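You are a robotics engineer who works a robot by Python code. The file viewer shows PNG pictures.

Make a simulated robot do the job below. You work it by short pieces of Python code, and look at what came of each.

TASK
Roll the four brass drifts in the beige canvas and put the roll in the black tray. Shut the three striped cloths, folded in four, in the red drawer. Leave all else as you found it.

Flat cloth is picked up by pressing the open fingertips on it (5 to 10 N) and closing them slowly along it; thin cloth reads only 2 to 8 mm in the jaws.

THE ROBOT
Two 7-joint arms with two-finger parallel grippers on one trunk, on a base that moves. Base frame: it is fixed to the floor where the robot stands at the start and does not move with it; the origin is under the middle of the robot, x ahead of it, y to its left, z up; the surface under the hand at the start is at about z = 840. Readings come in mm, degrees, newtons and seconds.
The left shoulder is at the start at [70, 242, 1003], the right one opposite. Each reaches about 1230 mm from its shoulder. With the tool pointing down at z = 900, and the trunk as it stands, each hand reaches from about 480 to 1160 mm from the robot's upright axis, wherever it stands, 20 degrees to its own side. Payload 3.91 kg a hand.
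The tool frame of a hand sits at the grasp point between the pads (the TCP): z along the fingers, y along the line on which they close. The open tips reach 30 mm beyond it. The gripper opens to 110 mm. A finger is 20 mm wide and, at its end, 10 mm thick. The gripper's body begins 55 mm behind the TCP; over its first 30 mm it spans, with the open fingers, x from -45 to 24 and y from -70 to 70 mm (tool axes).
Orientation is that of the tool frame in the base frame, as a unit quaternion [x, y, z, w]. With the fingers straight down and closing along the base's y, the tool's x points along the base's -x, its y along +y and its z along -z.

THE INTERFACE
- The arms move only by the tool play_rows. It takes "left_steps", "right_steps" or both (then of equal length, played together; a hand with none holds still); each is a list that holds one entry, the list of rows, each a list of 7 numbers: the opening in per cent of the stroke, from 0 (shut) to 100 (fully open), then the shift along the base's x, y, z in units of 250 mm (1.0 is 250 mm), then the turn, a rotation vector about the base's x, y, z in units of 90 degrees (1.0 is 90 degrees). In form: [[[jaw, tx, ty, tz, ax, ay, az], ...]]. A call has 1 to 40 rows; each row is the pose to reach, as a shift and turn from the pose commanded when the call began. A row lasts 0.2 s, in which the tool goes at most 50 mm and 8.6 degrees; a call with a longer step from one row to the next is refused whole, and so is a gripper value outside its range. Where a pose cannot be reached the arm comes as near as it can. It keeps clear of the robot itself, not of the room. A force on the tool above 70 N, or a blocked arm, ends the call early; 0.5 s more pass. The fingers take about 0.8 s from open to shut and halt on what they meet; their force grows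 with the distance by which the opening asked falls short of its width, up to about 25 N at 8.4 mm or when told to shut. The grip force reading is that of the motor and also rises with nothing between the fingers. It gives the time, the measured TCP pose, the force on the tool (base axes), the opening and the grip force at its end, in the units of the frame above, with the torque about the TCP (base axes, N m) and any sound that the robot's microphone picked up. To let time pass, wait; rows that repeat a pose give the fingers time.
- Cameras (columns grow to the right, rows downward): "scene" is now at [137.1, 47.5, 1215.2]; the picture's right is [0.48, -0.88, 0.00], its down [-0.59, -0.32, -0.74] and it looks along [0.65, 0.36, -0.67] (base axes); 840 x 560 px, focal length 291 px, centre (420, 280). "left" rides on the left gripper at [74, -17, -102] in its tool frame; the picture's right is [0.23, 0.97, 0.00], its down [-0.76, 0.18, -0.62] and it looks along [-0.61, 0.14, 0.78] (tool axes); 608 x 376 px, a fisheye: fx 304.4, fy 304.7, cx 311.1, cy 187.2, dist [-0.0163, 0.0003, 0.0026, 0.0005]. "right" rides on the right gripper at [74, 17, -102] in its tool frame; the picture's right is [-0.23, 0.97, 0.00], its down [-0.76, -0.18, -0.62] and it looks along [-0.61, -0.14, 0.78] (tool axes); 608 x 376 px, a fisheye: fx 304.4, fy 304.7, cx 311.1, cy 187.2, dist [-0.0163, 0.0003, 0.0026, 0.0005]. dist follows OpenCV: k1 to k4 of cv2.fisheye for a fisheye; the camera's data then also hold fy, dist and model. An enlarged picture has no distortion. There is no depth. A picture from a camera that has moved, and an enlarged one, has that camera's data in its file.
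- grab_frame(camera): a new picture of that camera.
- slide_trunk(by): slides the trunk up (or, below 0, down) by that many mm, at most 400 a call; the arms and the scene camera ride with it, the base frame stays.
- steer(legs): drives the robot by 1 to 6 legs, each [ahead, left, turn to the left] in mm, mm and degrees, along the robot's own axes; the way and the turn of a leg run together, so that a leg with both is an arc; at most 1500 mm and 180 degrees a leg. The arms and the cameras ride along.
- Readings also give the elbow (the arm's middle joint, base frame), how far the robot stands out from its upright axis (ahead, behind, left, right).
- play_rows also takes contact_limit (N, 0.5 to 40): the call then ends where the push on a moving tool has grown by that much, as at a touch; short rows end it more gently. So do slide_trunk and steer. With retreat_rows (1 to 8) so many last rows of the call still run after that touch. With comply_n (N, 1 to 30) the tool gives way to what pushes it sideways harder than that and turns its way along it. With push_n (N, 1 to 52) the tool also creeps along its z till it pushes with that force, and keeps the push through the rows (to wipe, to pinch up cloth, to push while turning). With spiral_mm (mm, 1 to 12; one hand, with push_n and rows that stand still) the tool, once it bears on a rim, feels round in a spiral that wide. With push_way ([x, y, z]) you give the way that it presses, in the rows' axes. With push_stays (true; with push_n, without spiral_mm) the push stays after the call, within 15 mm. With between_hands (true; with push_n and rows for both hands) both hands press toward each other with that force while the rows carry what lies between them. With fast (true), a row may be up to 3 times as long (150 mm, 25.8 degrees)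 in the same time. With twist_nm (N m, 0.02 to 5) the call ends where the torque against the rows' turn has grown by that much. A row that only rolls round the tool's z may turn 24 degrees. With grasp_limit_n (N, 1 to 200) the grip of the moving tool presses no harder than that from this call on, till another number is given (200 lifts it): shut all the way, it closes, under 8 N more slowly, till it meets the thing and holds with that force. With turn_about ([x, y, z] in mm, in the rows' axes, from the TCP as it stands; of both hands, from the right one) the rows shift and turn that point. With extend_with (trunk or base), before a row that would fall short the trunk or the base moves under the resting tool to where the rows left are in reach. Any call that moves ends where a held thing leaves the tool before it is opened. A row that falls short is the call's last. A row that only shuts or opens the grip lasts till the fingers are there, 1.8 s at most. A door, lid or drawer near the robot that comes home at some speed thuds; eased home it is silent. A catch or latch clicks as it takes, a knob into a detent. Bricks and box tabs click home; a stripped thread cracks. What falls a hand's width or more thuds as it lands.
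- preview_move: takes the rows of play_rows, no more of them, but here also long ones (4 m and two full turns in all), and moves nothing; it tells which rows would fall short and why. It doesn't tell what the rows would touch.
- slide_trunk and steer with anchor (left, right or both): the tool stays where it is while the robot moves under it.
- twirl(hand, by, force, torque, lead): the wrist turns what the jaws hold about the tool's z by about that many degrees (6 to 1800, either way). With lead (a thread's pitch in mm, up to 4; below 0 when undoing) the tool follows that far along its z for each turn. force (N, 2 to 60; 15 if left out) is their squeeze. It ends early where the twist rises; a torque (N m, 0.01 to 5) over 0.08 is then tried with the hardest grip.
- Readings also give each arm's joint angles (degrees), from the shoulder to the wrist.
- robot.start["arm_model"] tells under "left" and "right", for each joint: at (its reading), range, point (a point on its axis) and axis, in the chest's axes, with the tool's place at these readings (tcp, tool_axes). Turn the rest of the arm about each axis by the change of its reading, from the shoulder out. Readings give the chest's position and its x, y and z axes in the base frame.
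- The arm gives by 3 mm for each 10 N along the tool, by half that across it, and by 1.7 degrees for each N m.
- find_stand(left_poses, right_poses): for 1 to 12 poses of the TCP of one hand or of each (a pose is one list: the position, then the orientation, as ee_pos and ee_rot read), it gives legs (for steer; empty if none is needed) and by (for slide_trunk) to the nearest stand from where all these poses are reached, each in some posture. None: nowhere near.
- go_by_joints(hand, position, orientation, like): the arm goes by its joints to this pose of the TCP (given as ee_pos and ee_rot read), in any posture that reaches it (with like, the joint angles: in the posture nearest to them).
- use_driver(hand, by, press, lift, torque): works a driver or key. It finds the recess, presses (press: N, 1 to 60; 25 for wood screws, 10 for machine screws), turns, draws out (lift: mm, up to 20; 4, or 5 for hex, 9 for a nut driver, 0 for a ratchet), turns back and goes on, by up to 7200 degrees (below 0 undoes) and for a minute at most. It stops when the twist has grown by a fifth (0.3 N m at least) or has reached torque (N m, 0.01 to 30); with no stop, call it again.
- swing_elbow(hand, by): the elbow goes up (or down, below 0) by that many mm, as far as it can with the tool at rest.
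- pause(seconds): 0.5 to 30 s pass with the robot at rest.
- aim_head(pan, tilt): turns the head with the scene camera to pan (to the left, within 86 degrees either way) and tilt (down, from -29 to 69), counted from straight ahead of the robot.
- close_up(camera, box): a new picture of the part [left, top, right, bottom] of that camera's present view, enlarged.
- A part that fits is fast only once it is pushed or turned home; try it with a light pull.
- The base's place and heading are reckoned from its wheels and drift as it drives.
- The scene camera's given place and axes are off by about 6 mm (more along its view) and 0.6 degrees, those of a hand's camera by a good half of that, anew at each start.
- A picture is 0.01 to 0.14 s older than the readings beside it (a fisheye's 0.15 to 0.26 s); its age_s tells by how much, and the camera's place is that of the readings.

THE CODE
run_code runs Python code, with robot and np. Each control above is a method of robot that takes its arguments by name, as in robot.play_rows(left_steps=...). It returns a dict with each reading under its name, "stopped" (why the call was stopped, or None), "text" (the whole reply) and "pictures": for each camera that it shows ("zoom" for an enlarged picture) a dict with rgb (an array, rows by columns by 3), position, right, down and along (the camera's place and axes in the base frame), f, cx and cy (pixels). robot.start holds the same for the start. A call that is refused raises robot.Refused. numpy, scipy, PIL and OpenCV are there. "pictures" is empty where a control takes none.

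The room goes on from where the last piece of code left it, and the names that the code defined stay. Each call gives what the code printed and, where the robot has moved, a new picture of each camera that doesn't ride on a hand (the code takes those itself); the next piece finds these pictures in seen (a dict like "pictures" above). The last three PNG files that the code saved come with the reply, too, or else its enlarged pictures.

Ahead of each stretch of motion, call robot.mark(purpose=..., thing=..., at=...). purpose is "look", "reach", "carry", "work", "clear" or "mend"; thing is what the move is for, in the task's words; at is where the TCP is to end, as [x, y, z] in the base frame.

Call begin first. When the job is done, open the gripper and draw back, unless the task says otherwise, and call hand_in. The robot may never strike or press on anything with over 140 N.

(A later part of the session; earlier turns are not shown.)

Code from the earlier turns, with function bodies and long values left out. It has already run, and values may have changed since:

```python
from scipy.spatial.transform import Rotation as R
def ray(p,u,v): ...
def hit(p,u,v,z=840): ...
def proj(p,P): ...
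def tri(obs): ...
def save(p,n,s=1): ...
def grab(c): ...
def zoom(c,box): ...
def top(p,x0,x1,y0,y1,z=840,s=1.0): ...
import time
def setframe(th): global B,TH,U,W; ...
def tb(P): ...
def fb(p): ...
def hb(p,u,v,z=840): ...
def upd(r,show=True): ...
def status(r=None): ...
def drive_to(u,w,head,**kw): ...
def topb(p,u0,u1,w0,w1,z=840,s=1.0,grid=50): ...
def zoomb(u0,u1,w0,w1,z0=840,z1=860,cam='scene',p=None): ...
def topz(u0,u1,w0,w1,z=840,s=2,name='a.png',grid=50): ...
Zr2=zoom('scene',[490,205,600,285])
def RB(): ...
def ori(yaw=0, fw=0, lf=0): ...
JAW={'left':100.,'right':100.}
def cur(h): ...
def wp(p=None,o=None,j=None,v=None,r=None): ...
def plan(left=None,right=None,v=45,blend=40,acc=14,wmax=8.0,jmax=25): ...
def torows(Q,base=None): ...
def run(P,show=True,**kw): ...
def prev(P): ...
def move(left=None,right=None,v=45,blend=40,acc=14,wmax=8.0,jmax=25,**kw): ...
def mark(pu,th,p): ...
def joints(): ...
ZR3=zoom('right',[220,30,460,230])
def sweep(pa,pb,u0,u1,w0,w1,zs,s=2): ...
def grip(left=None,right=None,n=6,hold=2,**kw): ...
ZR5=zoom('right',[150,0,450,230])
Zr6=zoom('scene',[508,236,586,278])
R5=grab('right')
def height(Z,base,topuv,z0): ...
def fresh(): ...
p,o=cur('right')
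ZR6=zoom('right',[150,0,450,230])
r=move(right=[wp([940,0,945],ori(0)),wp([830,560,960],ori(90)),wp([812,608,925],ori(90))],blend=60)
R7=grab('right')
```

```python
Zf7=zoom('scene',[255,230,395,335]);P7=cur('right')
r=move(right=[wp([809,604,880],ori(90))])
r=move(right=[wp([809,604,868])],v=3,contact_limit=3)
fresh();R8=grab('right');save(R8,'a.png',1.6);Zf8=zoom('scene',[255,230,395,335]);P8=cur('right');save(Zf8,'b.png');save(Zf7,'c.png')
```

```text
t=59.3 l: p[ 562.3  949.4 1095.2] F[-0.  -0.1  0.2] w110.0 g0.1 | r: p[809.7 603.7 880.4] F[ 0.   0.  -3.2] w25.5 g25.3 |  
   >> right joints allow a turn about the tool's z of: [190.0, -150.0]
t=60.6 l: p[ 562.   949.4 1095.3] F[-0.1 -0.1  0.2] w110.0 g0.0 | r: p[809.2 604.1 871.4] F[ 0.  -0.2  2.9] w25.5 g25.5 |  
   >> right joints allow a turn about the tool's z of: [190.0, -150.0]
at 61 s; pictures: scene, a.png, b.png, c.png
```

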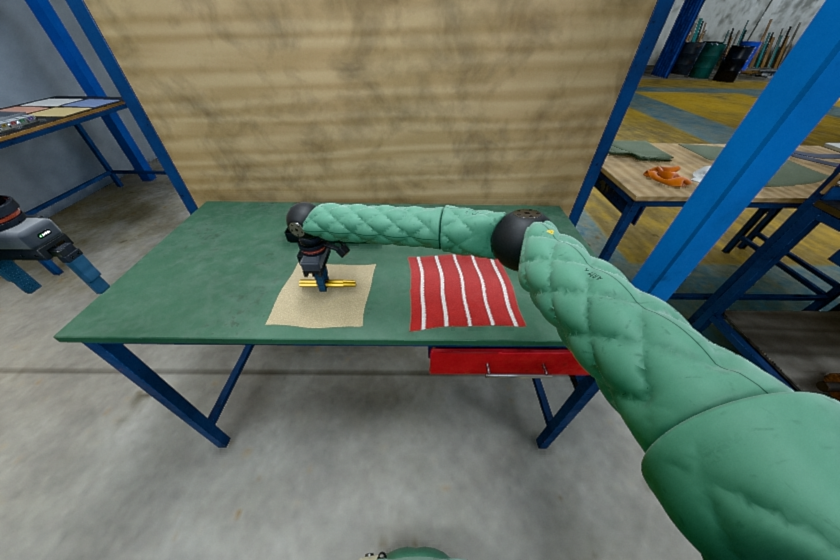

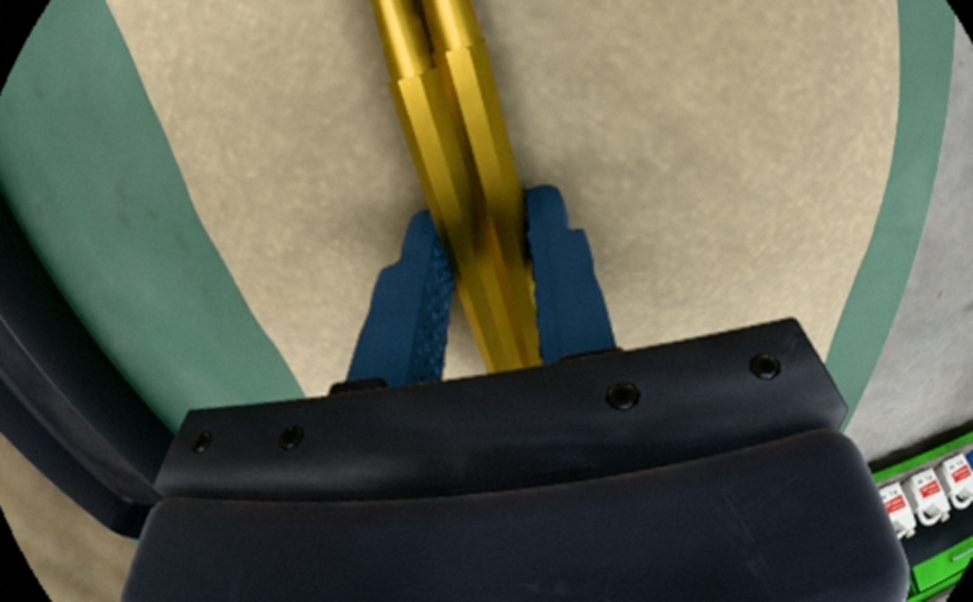

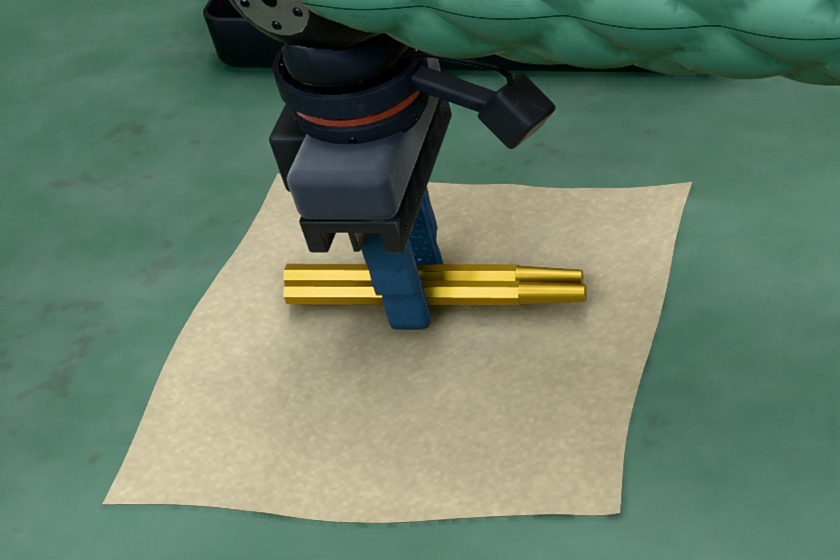

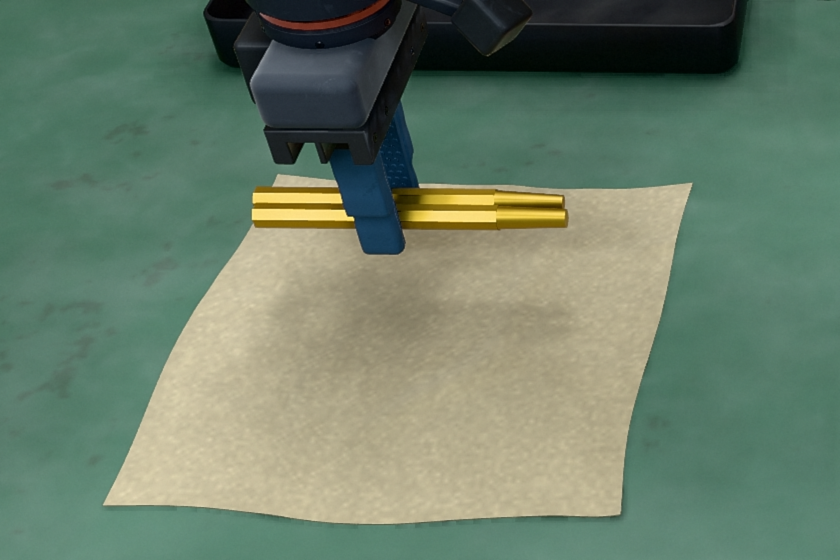

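```python
mark('clear','brass drifts',[809,604,930])
r=grip(right=32,n=1,hold=0)
fresh();R9=grab('right');save(zoom('scene',[275,255,365,315]),'c.png')
mark('reach','brass drifts',[943,-124,886])
r=move(right=[wp([809,604,915],ori(90),33,v=25,r=20),wp([830,540,960],ori(85),50),wp([935,-80,965],ori(0),108),wp([943,-124,925],ori(0),108)],blend=60)
fresh();R10=grab('right');save(topb(R10,840,1060,-220,20,z=863,s=3.5,grid=20),'b.png');save(zoom('scene',[255,230,395,335]),'a.png')
```

```text
t=61.2 l: p[ 562.2  949.5 1095.1] F[-0.2 -0.2  0.3] w110.0 g0.1 | r: p[809.4 604.2 871.4] F[-1.2 -1.2  6.4] w31.1 g0.0 |  
   >> right joints allow a turn about the tool's z of: [190.0, -150.0]
t=66.1 l: p[ 562.3  949.3 1095.2] F[-0.1  0.   0.1] w110.0 g0.0 | r: p[ 942.4 -124.3  923.2] F[-0.5 -0.2  0.4] w107.5 g0.0 |  
   >> right joints allow a turn about the tool's z of: [140.0, -190.0]
at 66 s; pictures: scene, c.png, b.png, a.png
```

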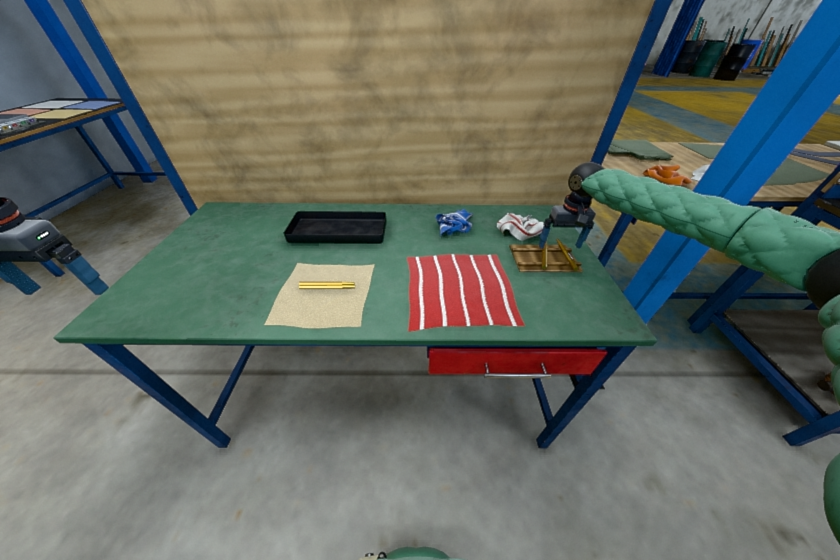

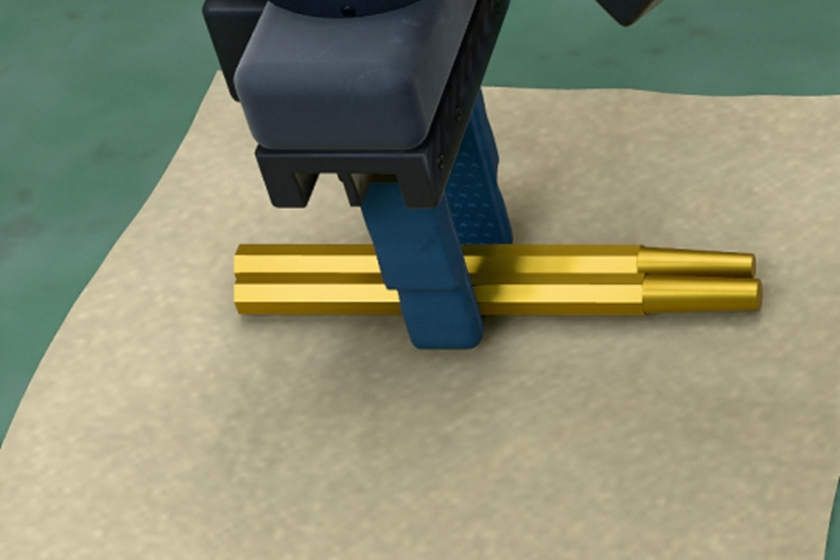

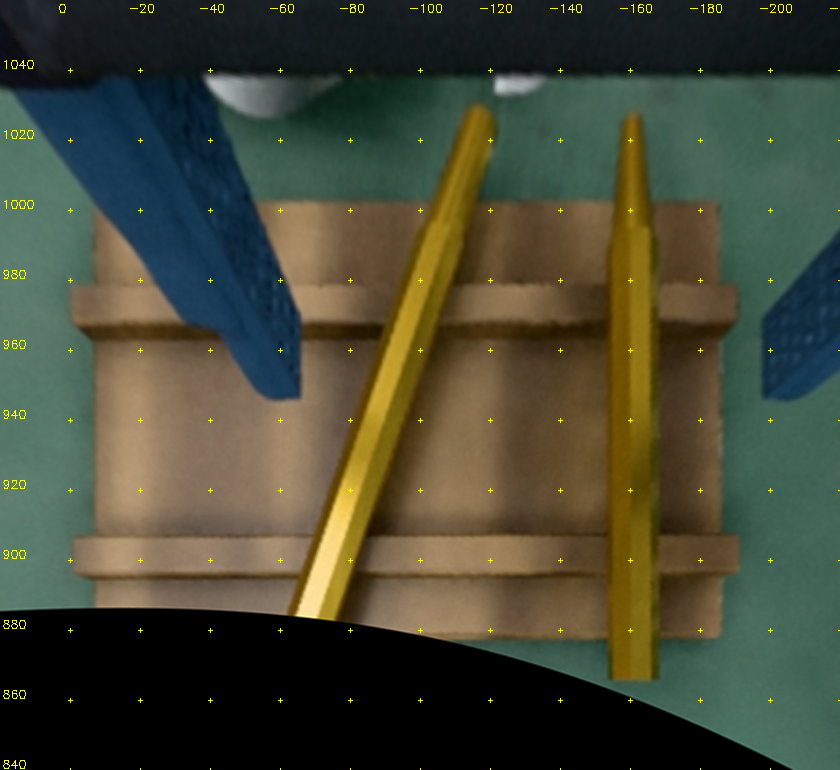

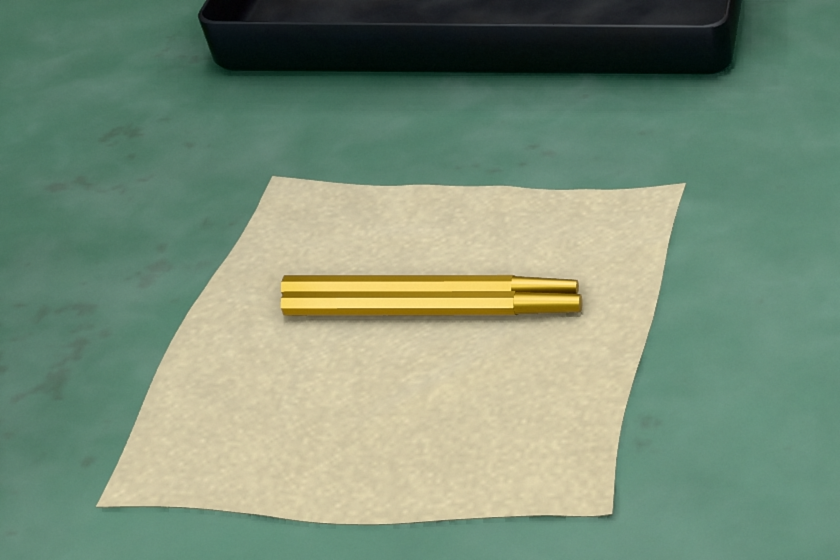

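```python
r=move(right=[wp([942,-121,888.3],ori(0),108)],v=25)
# closing rows with a hair of motion so that they flow
def close_flow(h,j,n,**kw):
    js=np.linspace(JAW[h],j/1.1,n+1)[1:];JAW[h]=j/1.1
    return upd(robot.play_rows(**{h+'_steps':[[[float(x),0,0,0,0,0,0] for x in js]]},**kw))
r=close_flow('right',0,4)
fresh();ZR11=zoom('right',[150,0,450,230]);save(ZR11,'a.png',1.5)
save(zoom('scene',[508,236,586,278]),'c.png')
```

```text
t=67.2 l: p[ 562.3  949.3 1095.2] F[-0.2  0.1  0.1] w110.0 g0.1 | r: p[ 941.8 -120.6  888.2] F[-0.2 -0.2  0.2] w107.5 g0.1 |  
   >> right joints allow a turn about the tool's z of: [140.0, -190.0]
t=73.7 l: p[ 562.4  949.4 1095.1] F[-0.1  0.1  0.1] w110.0 g0.0 | r: p[ 942.  -120.7  888.5] F[0.4 0.3 0.6] w25.5 g24.7 |  
   >> right joints allow a turn about the tool's z of: [140.0, -190.0]
at 75 s; pictures: scene, a.png, c.png
```

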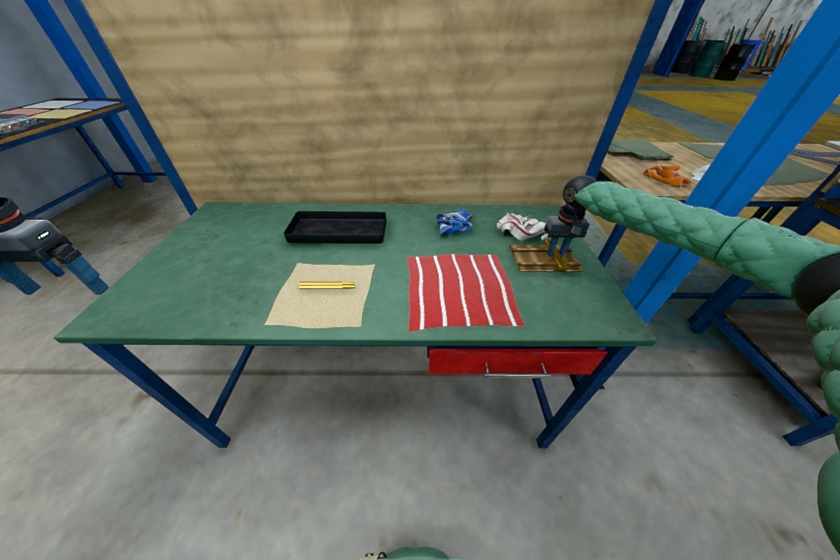

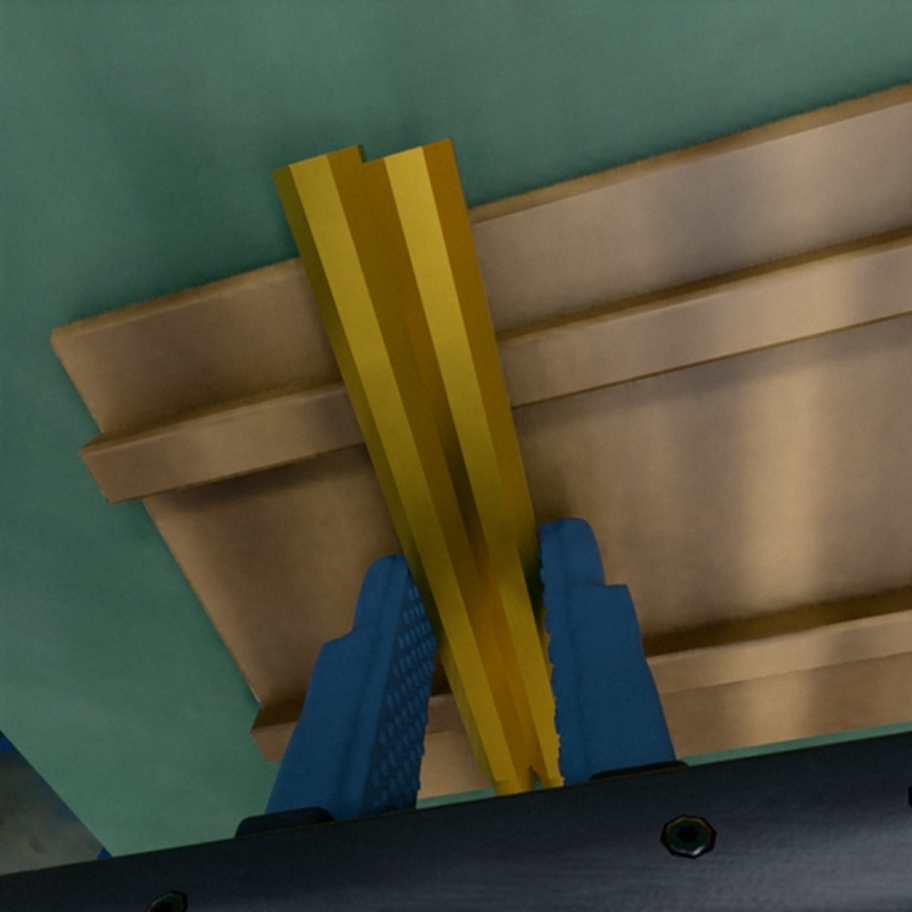

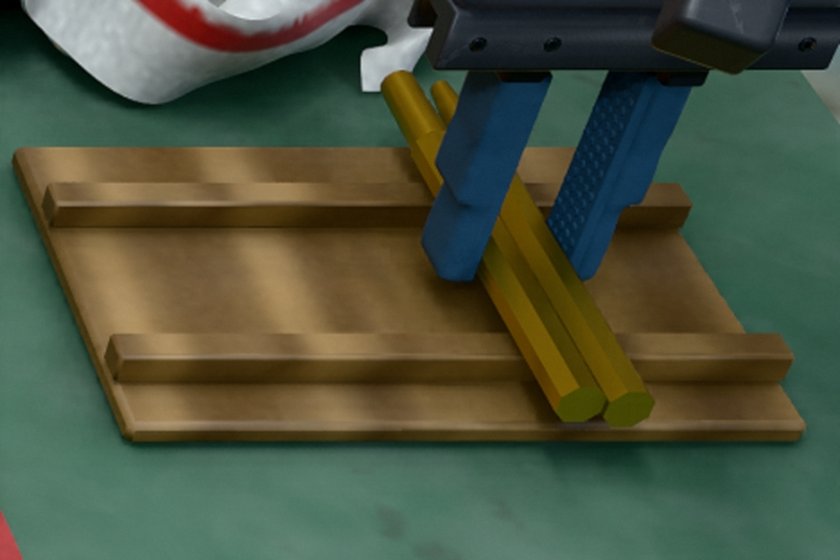

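```python
mark('carry','brass drifts',[809.3,590,885])
r=move(right=[wp([940,-112,945],ori(0),v=30),wp([825,545,965],ori(90)),wp([809.3,590,930],ori(90),r=20),wp([809.3,590,894],v=20)],blend=60)
fresh();R12=grab('right');save(R12,'a.png',1.6);save(zoom('scene',[275,255,365,315]),'c.png')
```

```text
t=79.5 l: p[ 562.3  949.8 1095. ] F[-0.2 -0.3 -0.1] w110.0 g0.1 | r: p[808.8 590.9 891.8] F[-0.4 -0.1 -3.2] w25.5 g24.6 |  
   >> right joints allow a turn about the tool's z of: [190.0, -150.0]
at 80 s; pictures: scene, a.png, c.png
```

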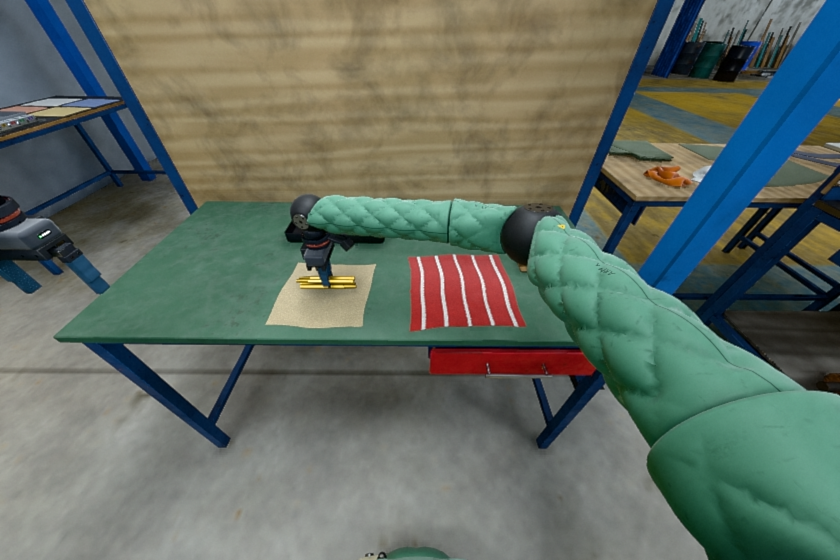

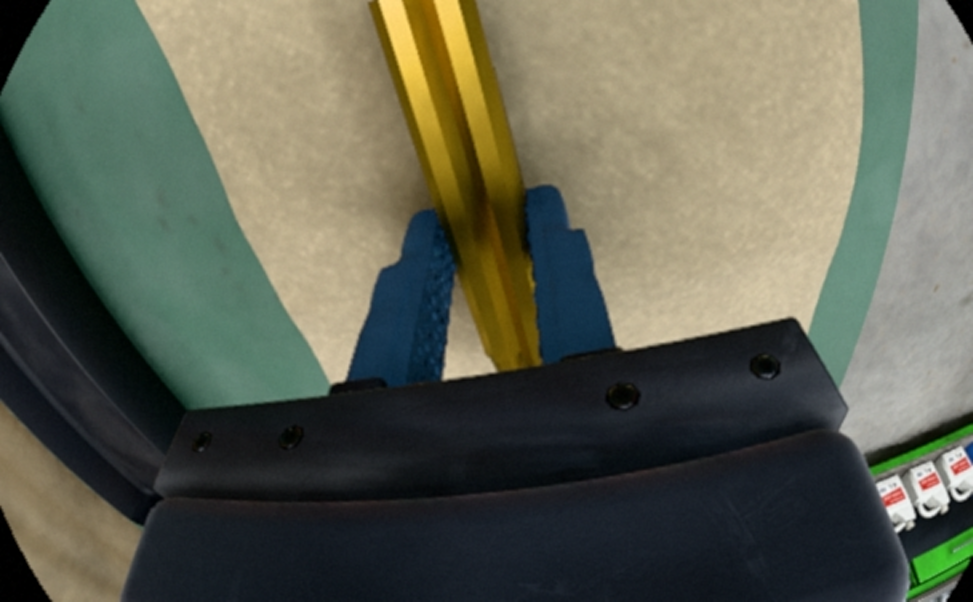

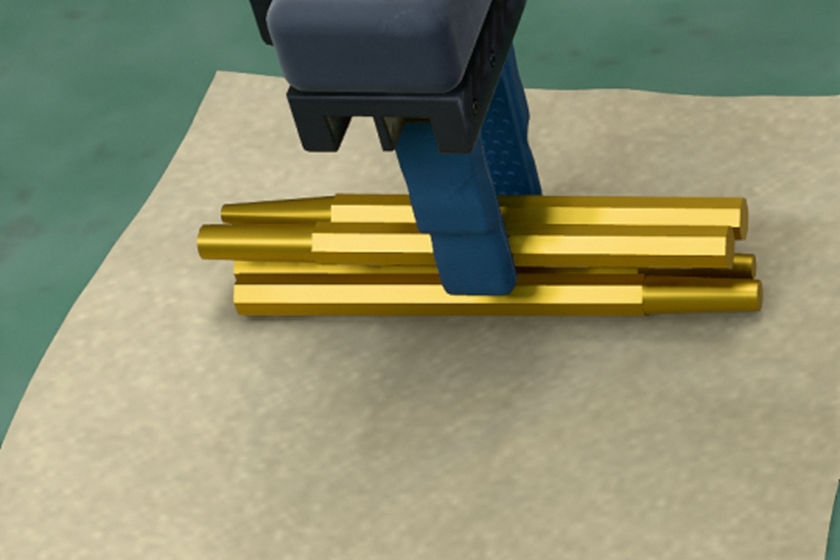

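```python
p,o=cur('right')
r=move(right=[wp([809.3,590,878],R.from_euler('z',0.6,degrees=True)*o)],v=2.5,contact_limit=3)
fresh();save(zoom('scene',[275,255,365,315]),'b.png')
```

```text
t=84.1 l: p[ 562.7  949.6 1094.8] F[-0.3 -0.2  0.2] w110.0 g0.1 | r: p[809.8 589.7 883.7] F[-0.3  0.  -0.1] w25.5 g24.7 |  STOP:stopped in row 6 (right hand): the force on the tool changed by as much as was asked; the commanded pose now lies on the row's line, as far along as the tool got
   >> right joints allow a turn about the tool's z of: [190.0, -150.0] / stopped in row 6 (right hand): the force on the tool changed by as much as was asked; the commanded pose now lies on the row's line, as far along as the tool got
at 85 s; pictures: scene, b.png
```

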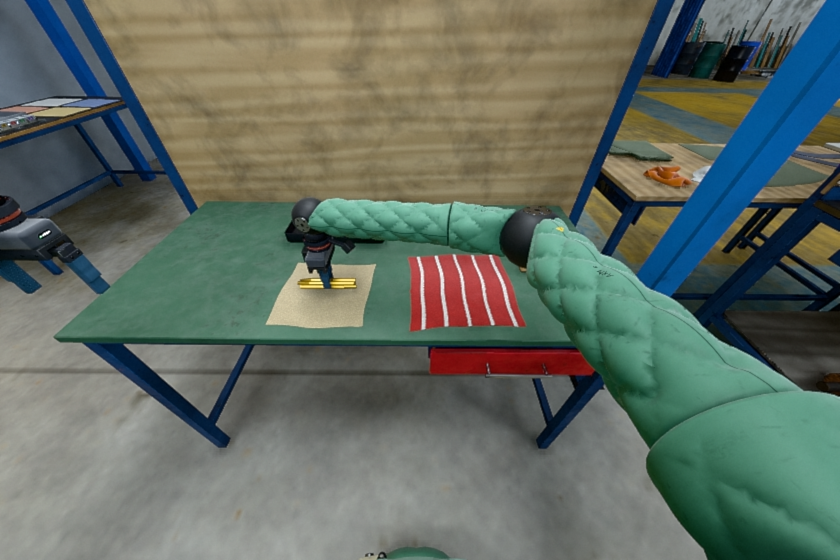

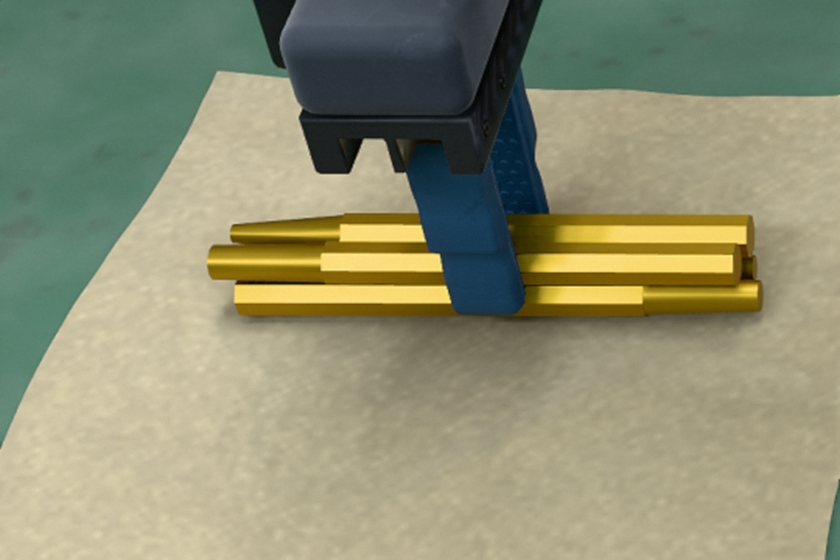

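```python
mark('clear','brass drifts',[809.8,590,925])
r=grip(right=34,n=1,hold=0)
P=plan(right=[wp([809.8,590,925],ori(90),35,v=25,r=20),wp([880,490,935],ori(90),36),wp([885,483,900])],
       left=[wp([590,925,1080],ori(-10),100,r=20),wp([880,715,950],ori(-90),36),wp([893,699,900])],blend=50)
prev(P)
mark('reach','beige canvas',[885,483,872])
r=run(P);joints();fresh()
Ra=grab('right');La=grab('left')
save(np.hstack([topb(La,780,960,620,760,z=841.5,s=3.5,grid=20),topb(Ra,780,960,420,560,z=841.5,s=3.5,grid=20)]),'a.png')
save(np.hstack([La['rgb'],Ra['rgb']]),'b.png')
Zg=zoom('scene',[255,230,395,335]);save(Zg,'c.png')
```

```text
t=85.3 l: p[ 562.4  949.5 1095.1] F[-0.3 -0.2  0.2] w110.0 g0.1 | r: p[809.7 589.6 883.9] F[-0.2 -0.   0.3] w33.5 g0.0 |  
   >> right joints allow a turn about the tool's z of: [190.0, -150.0]
16 rows: every row is in reach
t=89.6 l: p[892.1 697.4 902.3] F[-0.4  0.1 -0.1] w35.6 g0.0 | r: p[884.8 482.6 901.3] F[-0.4 -0.3  0.3] w36.5 g0.0 |  
   >> left joints allow a turn about the tool's z of: [110.0, -230.0] / right joints allow a turn about the tool's z of: [200.0, -140.0]
left [-64.7, 140.6, 35.5, 90.0, 113.2, -54.1, -56.0] elbow [ 514.1  896.6 1380. ]
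right [81.5, 9.0, -90.9, 75.7, 81.7, -85.3, -23.3] elbow [ 641.2   36.9 1143. ]
at 90 s; pictures: scene, a.png, b.png, c.png
```

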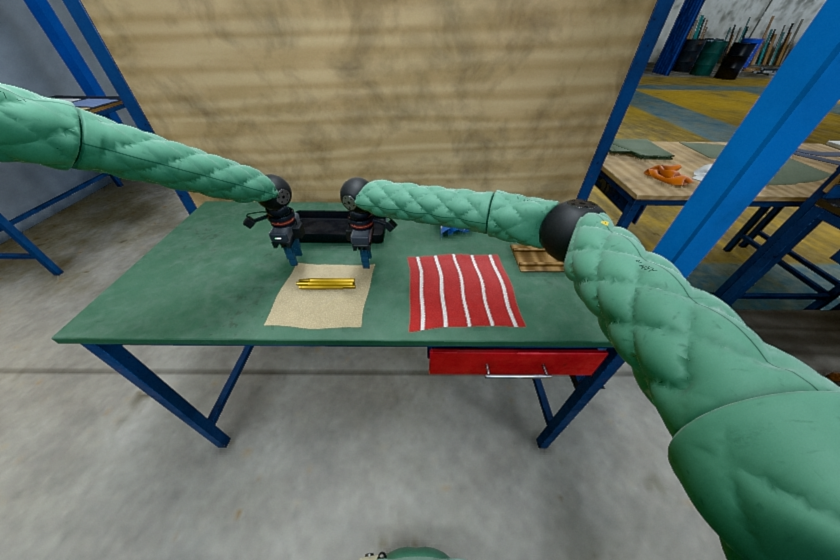

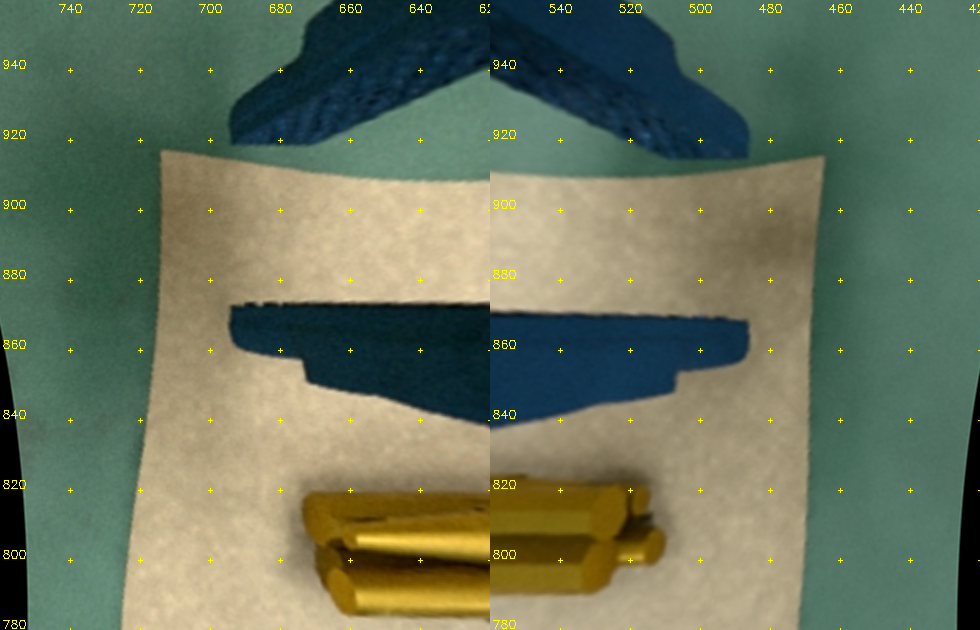

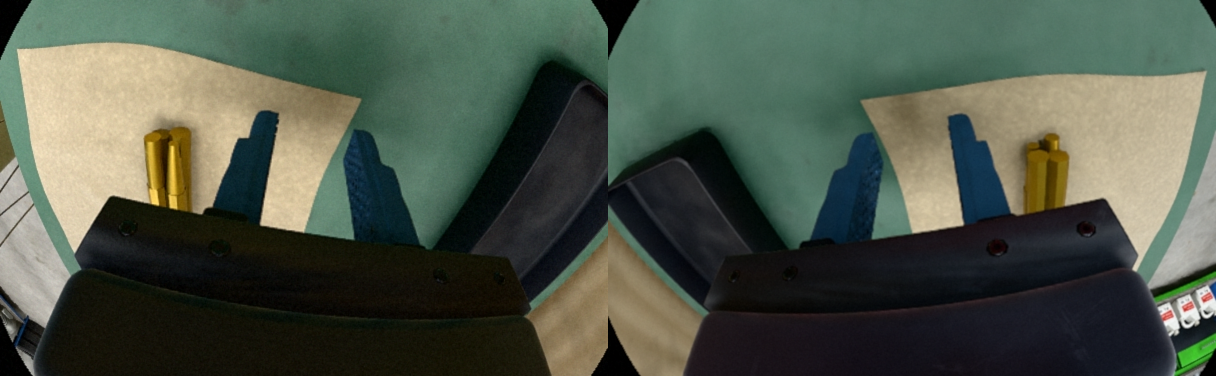

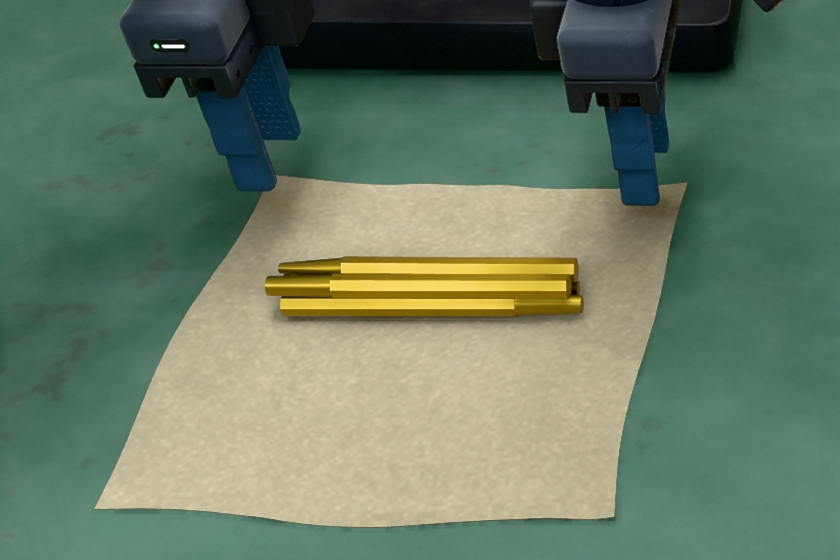

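```python
r=move(left=[wp([889.5,699,873.5],ori(-90))],right=[wp([884,483,873.5],ori(90))],v=20)
def pinch(shifts,push=6,step=4.2,end=0,**kw):
    # shifts: {hand: bench vector that the TCP travels while the jaws shut}
    n=int(max(2,np.floor(max(JAW[h]*1.1-end for h in shifts)/step)));args={}
    for h,s in shifts.items():
        s=np.array(s,float);rows=[[JAW[h],0,0,0,0,0,0]]*3
        for i in range(1,n+1):
            f=i/n;rows.append([float(JAW[h]*(1-f)+end/1.1*f)]+[float(x) for x in fb(s*f)/250]+[0,0,0])
        rows+= [rows[-1]]
        args[h+'_steps']=[rows];JAW[h]=end/1.1
    return upd(robot.play_rows(**args,push_n=push,**kw))
r=pinch({'left':[-16,0,0],'right':[-16,0,0]})
fresh();Ra=grab('right');La=grab('left')
def handzoom(name='b.png',hs=('left','right'),box=None):
    ims=[zoom(h,box or ([190,50,400,230] if h=='left' else [210,50,420,230]))['rgb'] for h in hs]
    save(np.hstack(ims),name)
handzoom()
Zg=zoom('scene',[255,230,395,335]);save(Zg,'c.png')
```

```text
t=90.7 l: p[888.6 699.5 873. ] F[-0.2  0.2 -0.6] w35.6 g0.1 | r: p[883.6 483.4 872.8] F[-0.4 -0.   0.5] w36.5 g0.1 |  
   >> left joints allow a turn about the tool's z of: [110.0, -230.0] / right joints allow a turn about the tool's z of: [200.0, -140.0]
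t=93.3 l: p[873.8 698.7 870.4] F[ 1.4 -1.1  6.5] w2.2 g3.0 | r: p[868.1 483.9 871.6] F[0.9 1.2 5.1] w2.0 g24.9 |  
   >> left joints allow a turn about the tool's z of: [110.0, -230.0] / right joints allow a turn about the tool's z of: [200.0, -150.0]
at 93 s; pictures: scene, b.png, c.png
```

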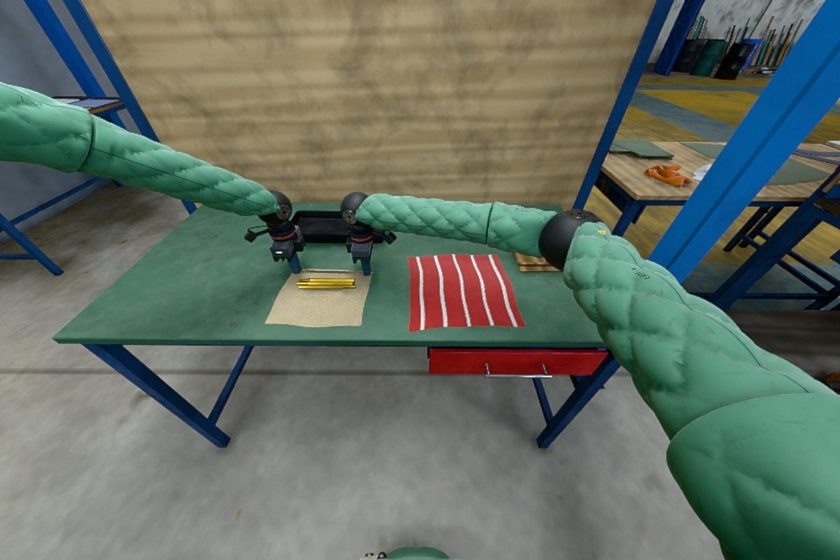

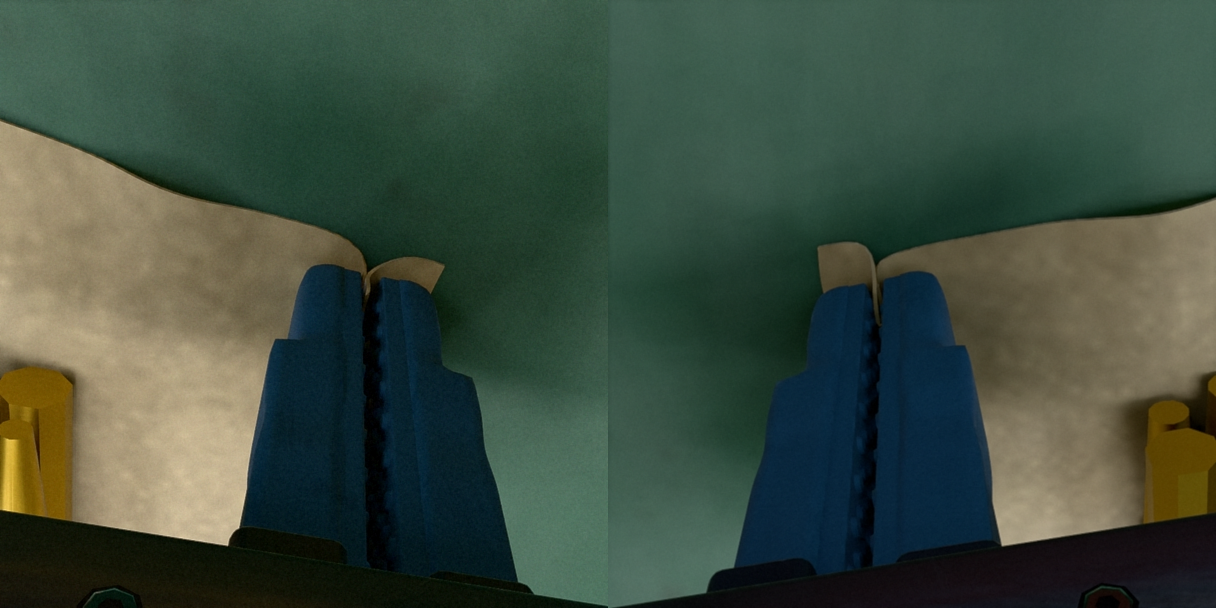

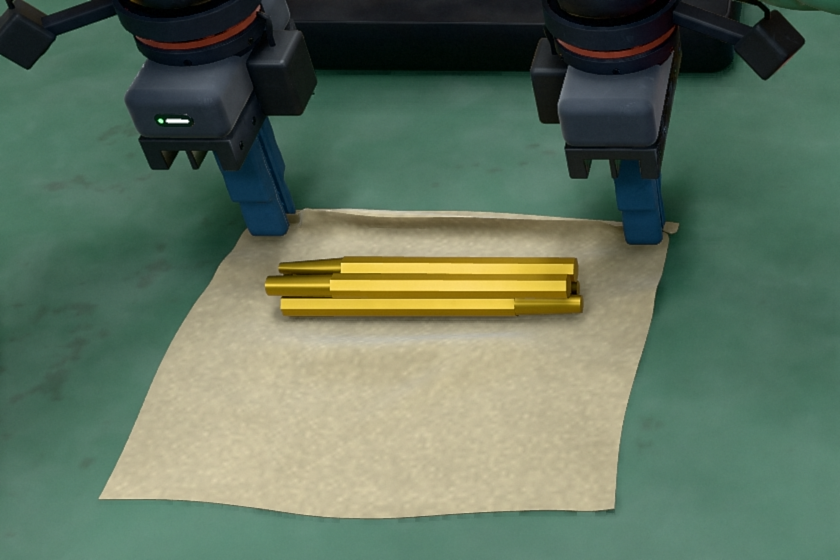

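```python
r=robot.grab_frame(camera='left');print(r['text'])
save(zoom('scene',[275,255,385,325]),'c.png')
save(np.hstack([grab('left')['rgb'],grab('right')['rgb']]),'b.png')
```

```text
taken
at 93 s; pictures: c.png, b.png
```

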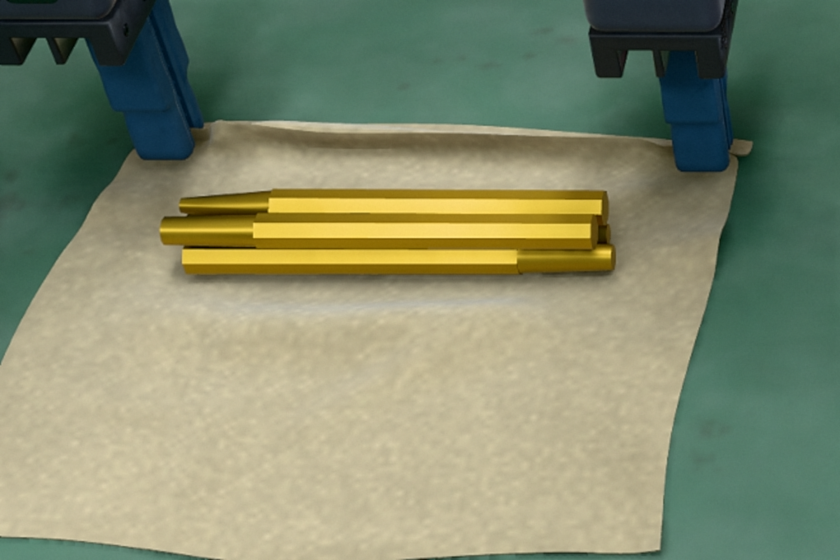

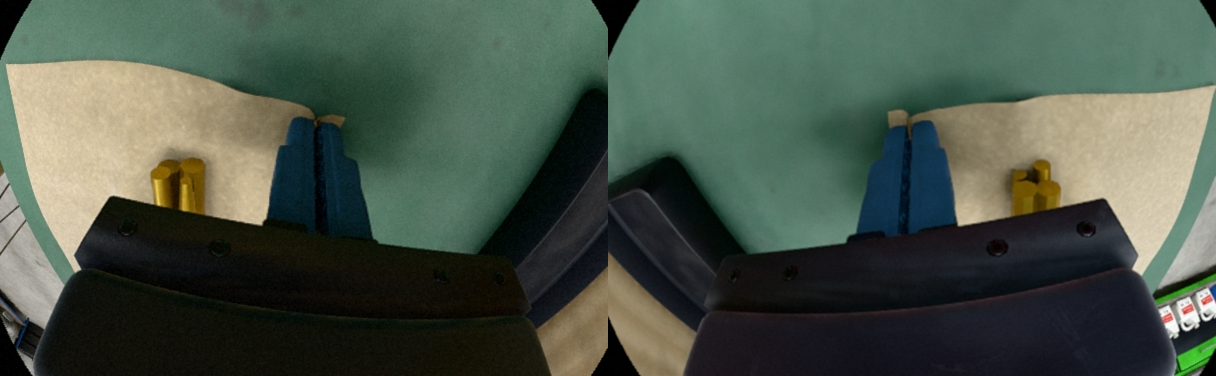

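```python
def tw(tip,o,j=None,**k): return wp(np.array(tip,float)-o.apply([0,0,30]),o,j,**k)
def tip(h):
    p,o=cur(h);return p+o.apply([0,0,30])
Lw=[tw([u,699,z],ori(-90,fw=a)) for u,z,a in[(869,860,3),(857,877,12),(840,887,24),(823,890,36),(809,885,46),(803,877,50)]]
Rw=[tw([u,483.5,z],ori(90,fw=a)) for u,z,a in[(864,858,3),(853,873,12),(838,882,24),(823,885,36),(812,881,46),(806,875,50)]]
P=plan(left=Lw,right=Rw,v=12,blend=15,wmax=4)
prev(P)
```

```text
23 rows: every row is in reach
at 93 s; pictures: scene
```

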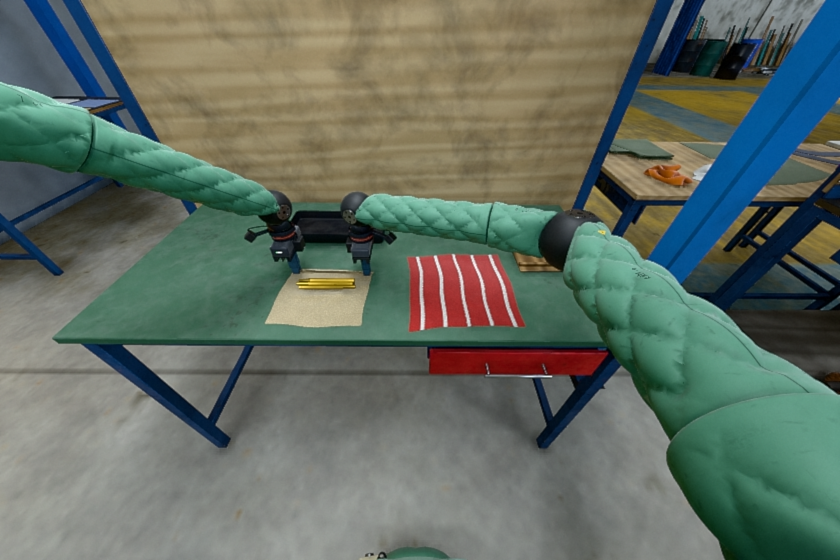

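```python
mark('work','beige canvas',[782,590,895])
r=run(P);joints();fresh()
print(tip('left'),tip('right'))
def look(box=[255,230,395,335]):
    global Zg,La,Ra,Sa
    La=grab('left');Ra=grab('right');Sa=grab('scene')
    save(np.hstack([La['rgb'],Ra['rgb']]),'b.png')
    Zg=zoom('scene',box);save(Zg,'c.png')
look()
save(np.hstack([zoom('left',[130,30,400,260])['rgb'],zoom('right',[210,30,480,260])['rgb']]),'a.png')
```

```text
t=98.2 l: p[779.1 699.6 894.1] F[-0.2 -1.4  0.1] w2.2 g3.1 | r: p[783.5 482.6 891.5] F[-0.2  0.2  0.5] w2.0 g24.9 |  
   >> left joints allow a turn about the tool's z of: [230.0, -150.0] / right joints allow a turn about the tool's z of: [220.0, -220.0]
left [-60.1, 125.1, 26.4, 122.6, 13.4, -45.4, 22.2] elbow [ 408.6 1003.6 1355. ]
right [83.5, 13.1, -105.6, 106.4, 28.6, -85.1, 14.7] elbow [ 637.1   -3.1 1152. ]
[802.  699.7 874.7] [806.4 482.5 872.1]
at 98 s; pictures: scene, b.png, c.png, a.png
```

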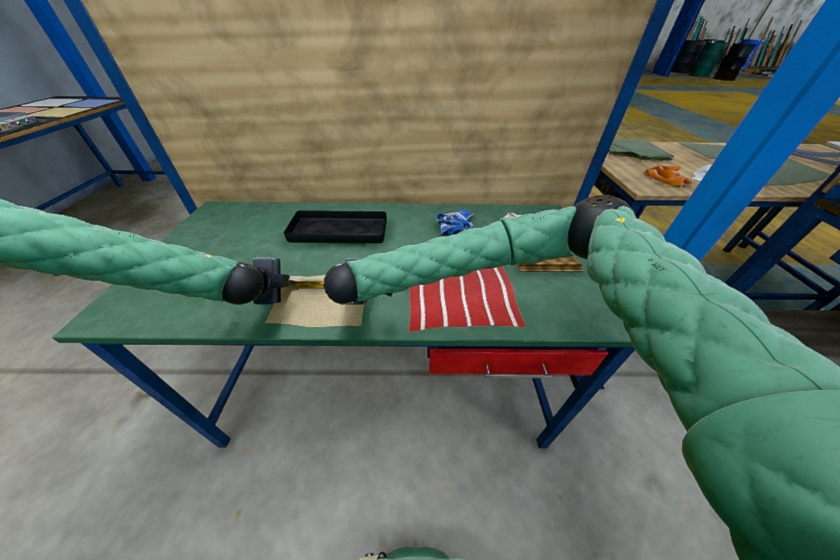

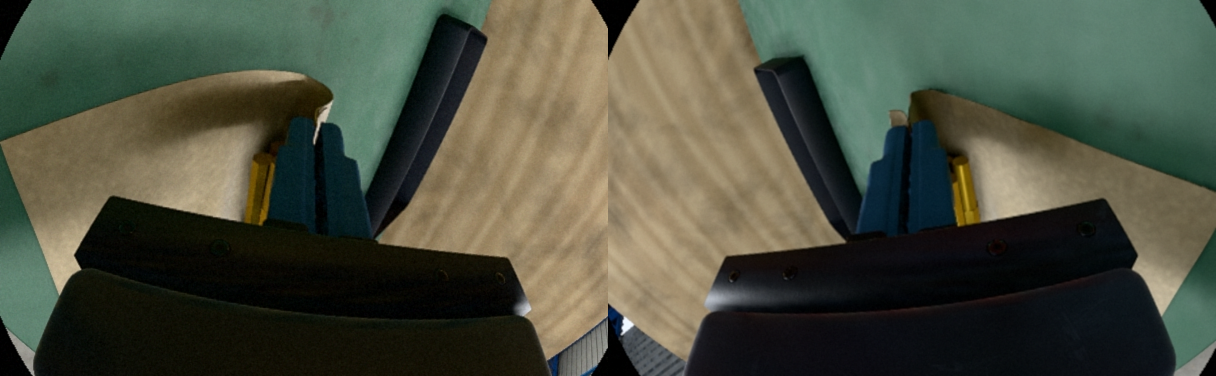

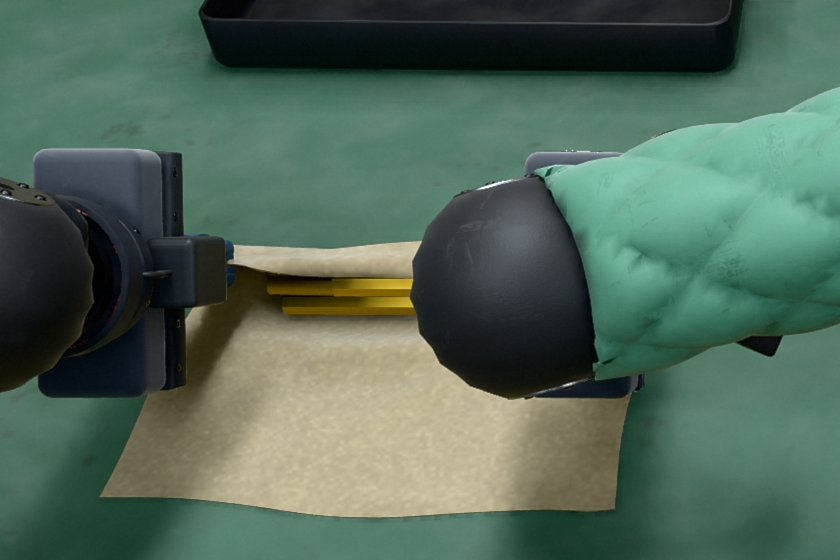

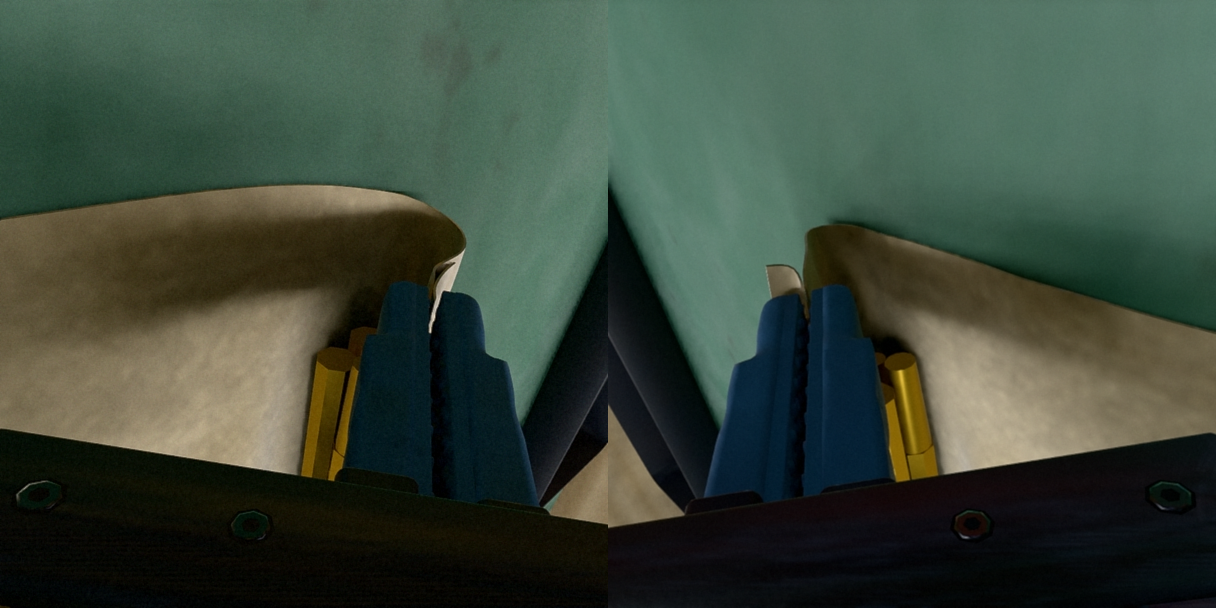

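```python
mark('clear','beige canvas',[740,590,925])
r=grip(left=24,right=24,n=1,hold=0)
fresh()
A1=np.hstack([zoom('left',[130,30,400,260])['rgb'],zoom('right',[210,30,480,260])['rgb']]);save(A1,'d.png')
r=move(left=[tw([785,700,880],ori(-90,fw=50),24),tw([755,702,888],ori(-90,fw=42),30)],right=[tw([788,482,878],ori(90,fw=50),24),tw([755,482,888],ori(90,fw=42),30)],v=10,blend=10)
fresh();look()
save(np.vstack([A1,np.hstack([zoom('left',[180,30,450,260])['rgb'],zoom('right',[160,30,430,260])['rgb']])]),'a.png')
```

```text
t=99.0 l: p[779.  699.6 893.9] F[-0.4 -1.6 -0.2] w24.4 g0.0 | r: p[782.4 482.5 891.4] F[-0.2 -0.2  0.6] w23.9 g0.1 |  
   >> left joints allow a turn about the tool's z of: [230.0, -150.0] / right joints allow a turn about the tool's z of: [220.0, -220.0]
t=101.0 l: p[735.4 702.8 910.6] F[ 0.5 -1.2 -0.2] w29.3 g0.0 | r: p[735.7 482.1 910.5] F[ 0.1 -0.4  0.1] w29.0 g0.1 |  
   >> left joints allow a turn about the tool's z of: [220.0, -170.0] / right joints allow a turn about the tool's z of: [220.0, -220.0]
at 101 s; pictures: scene, b.png, c.png, a.png
```

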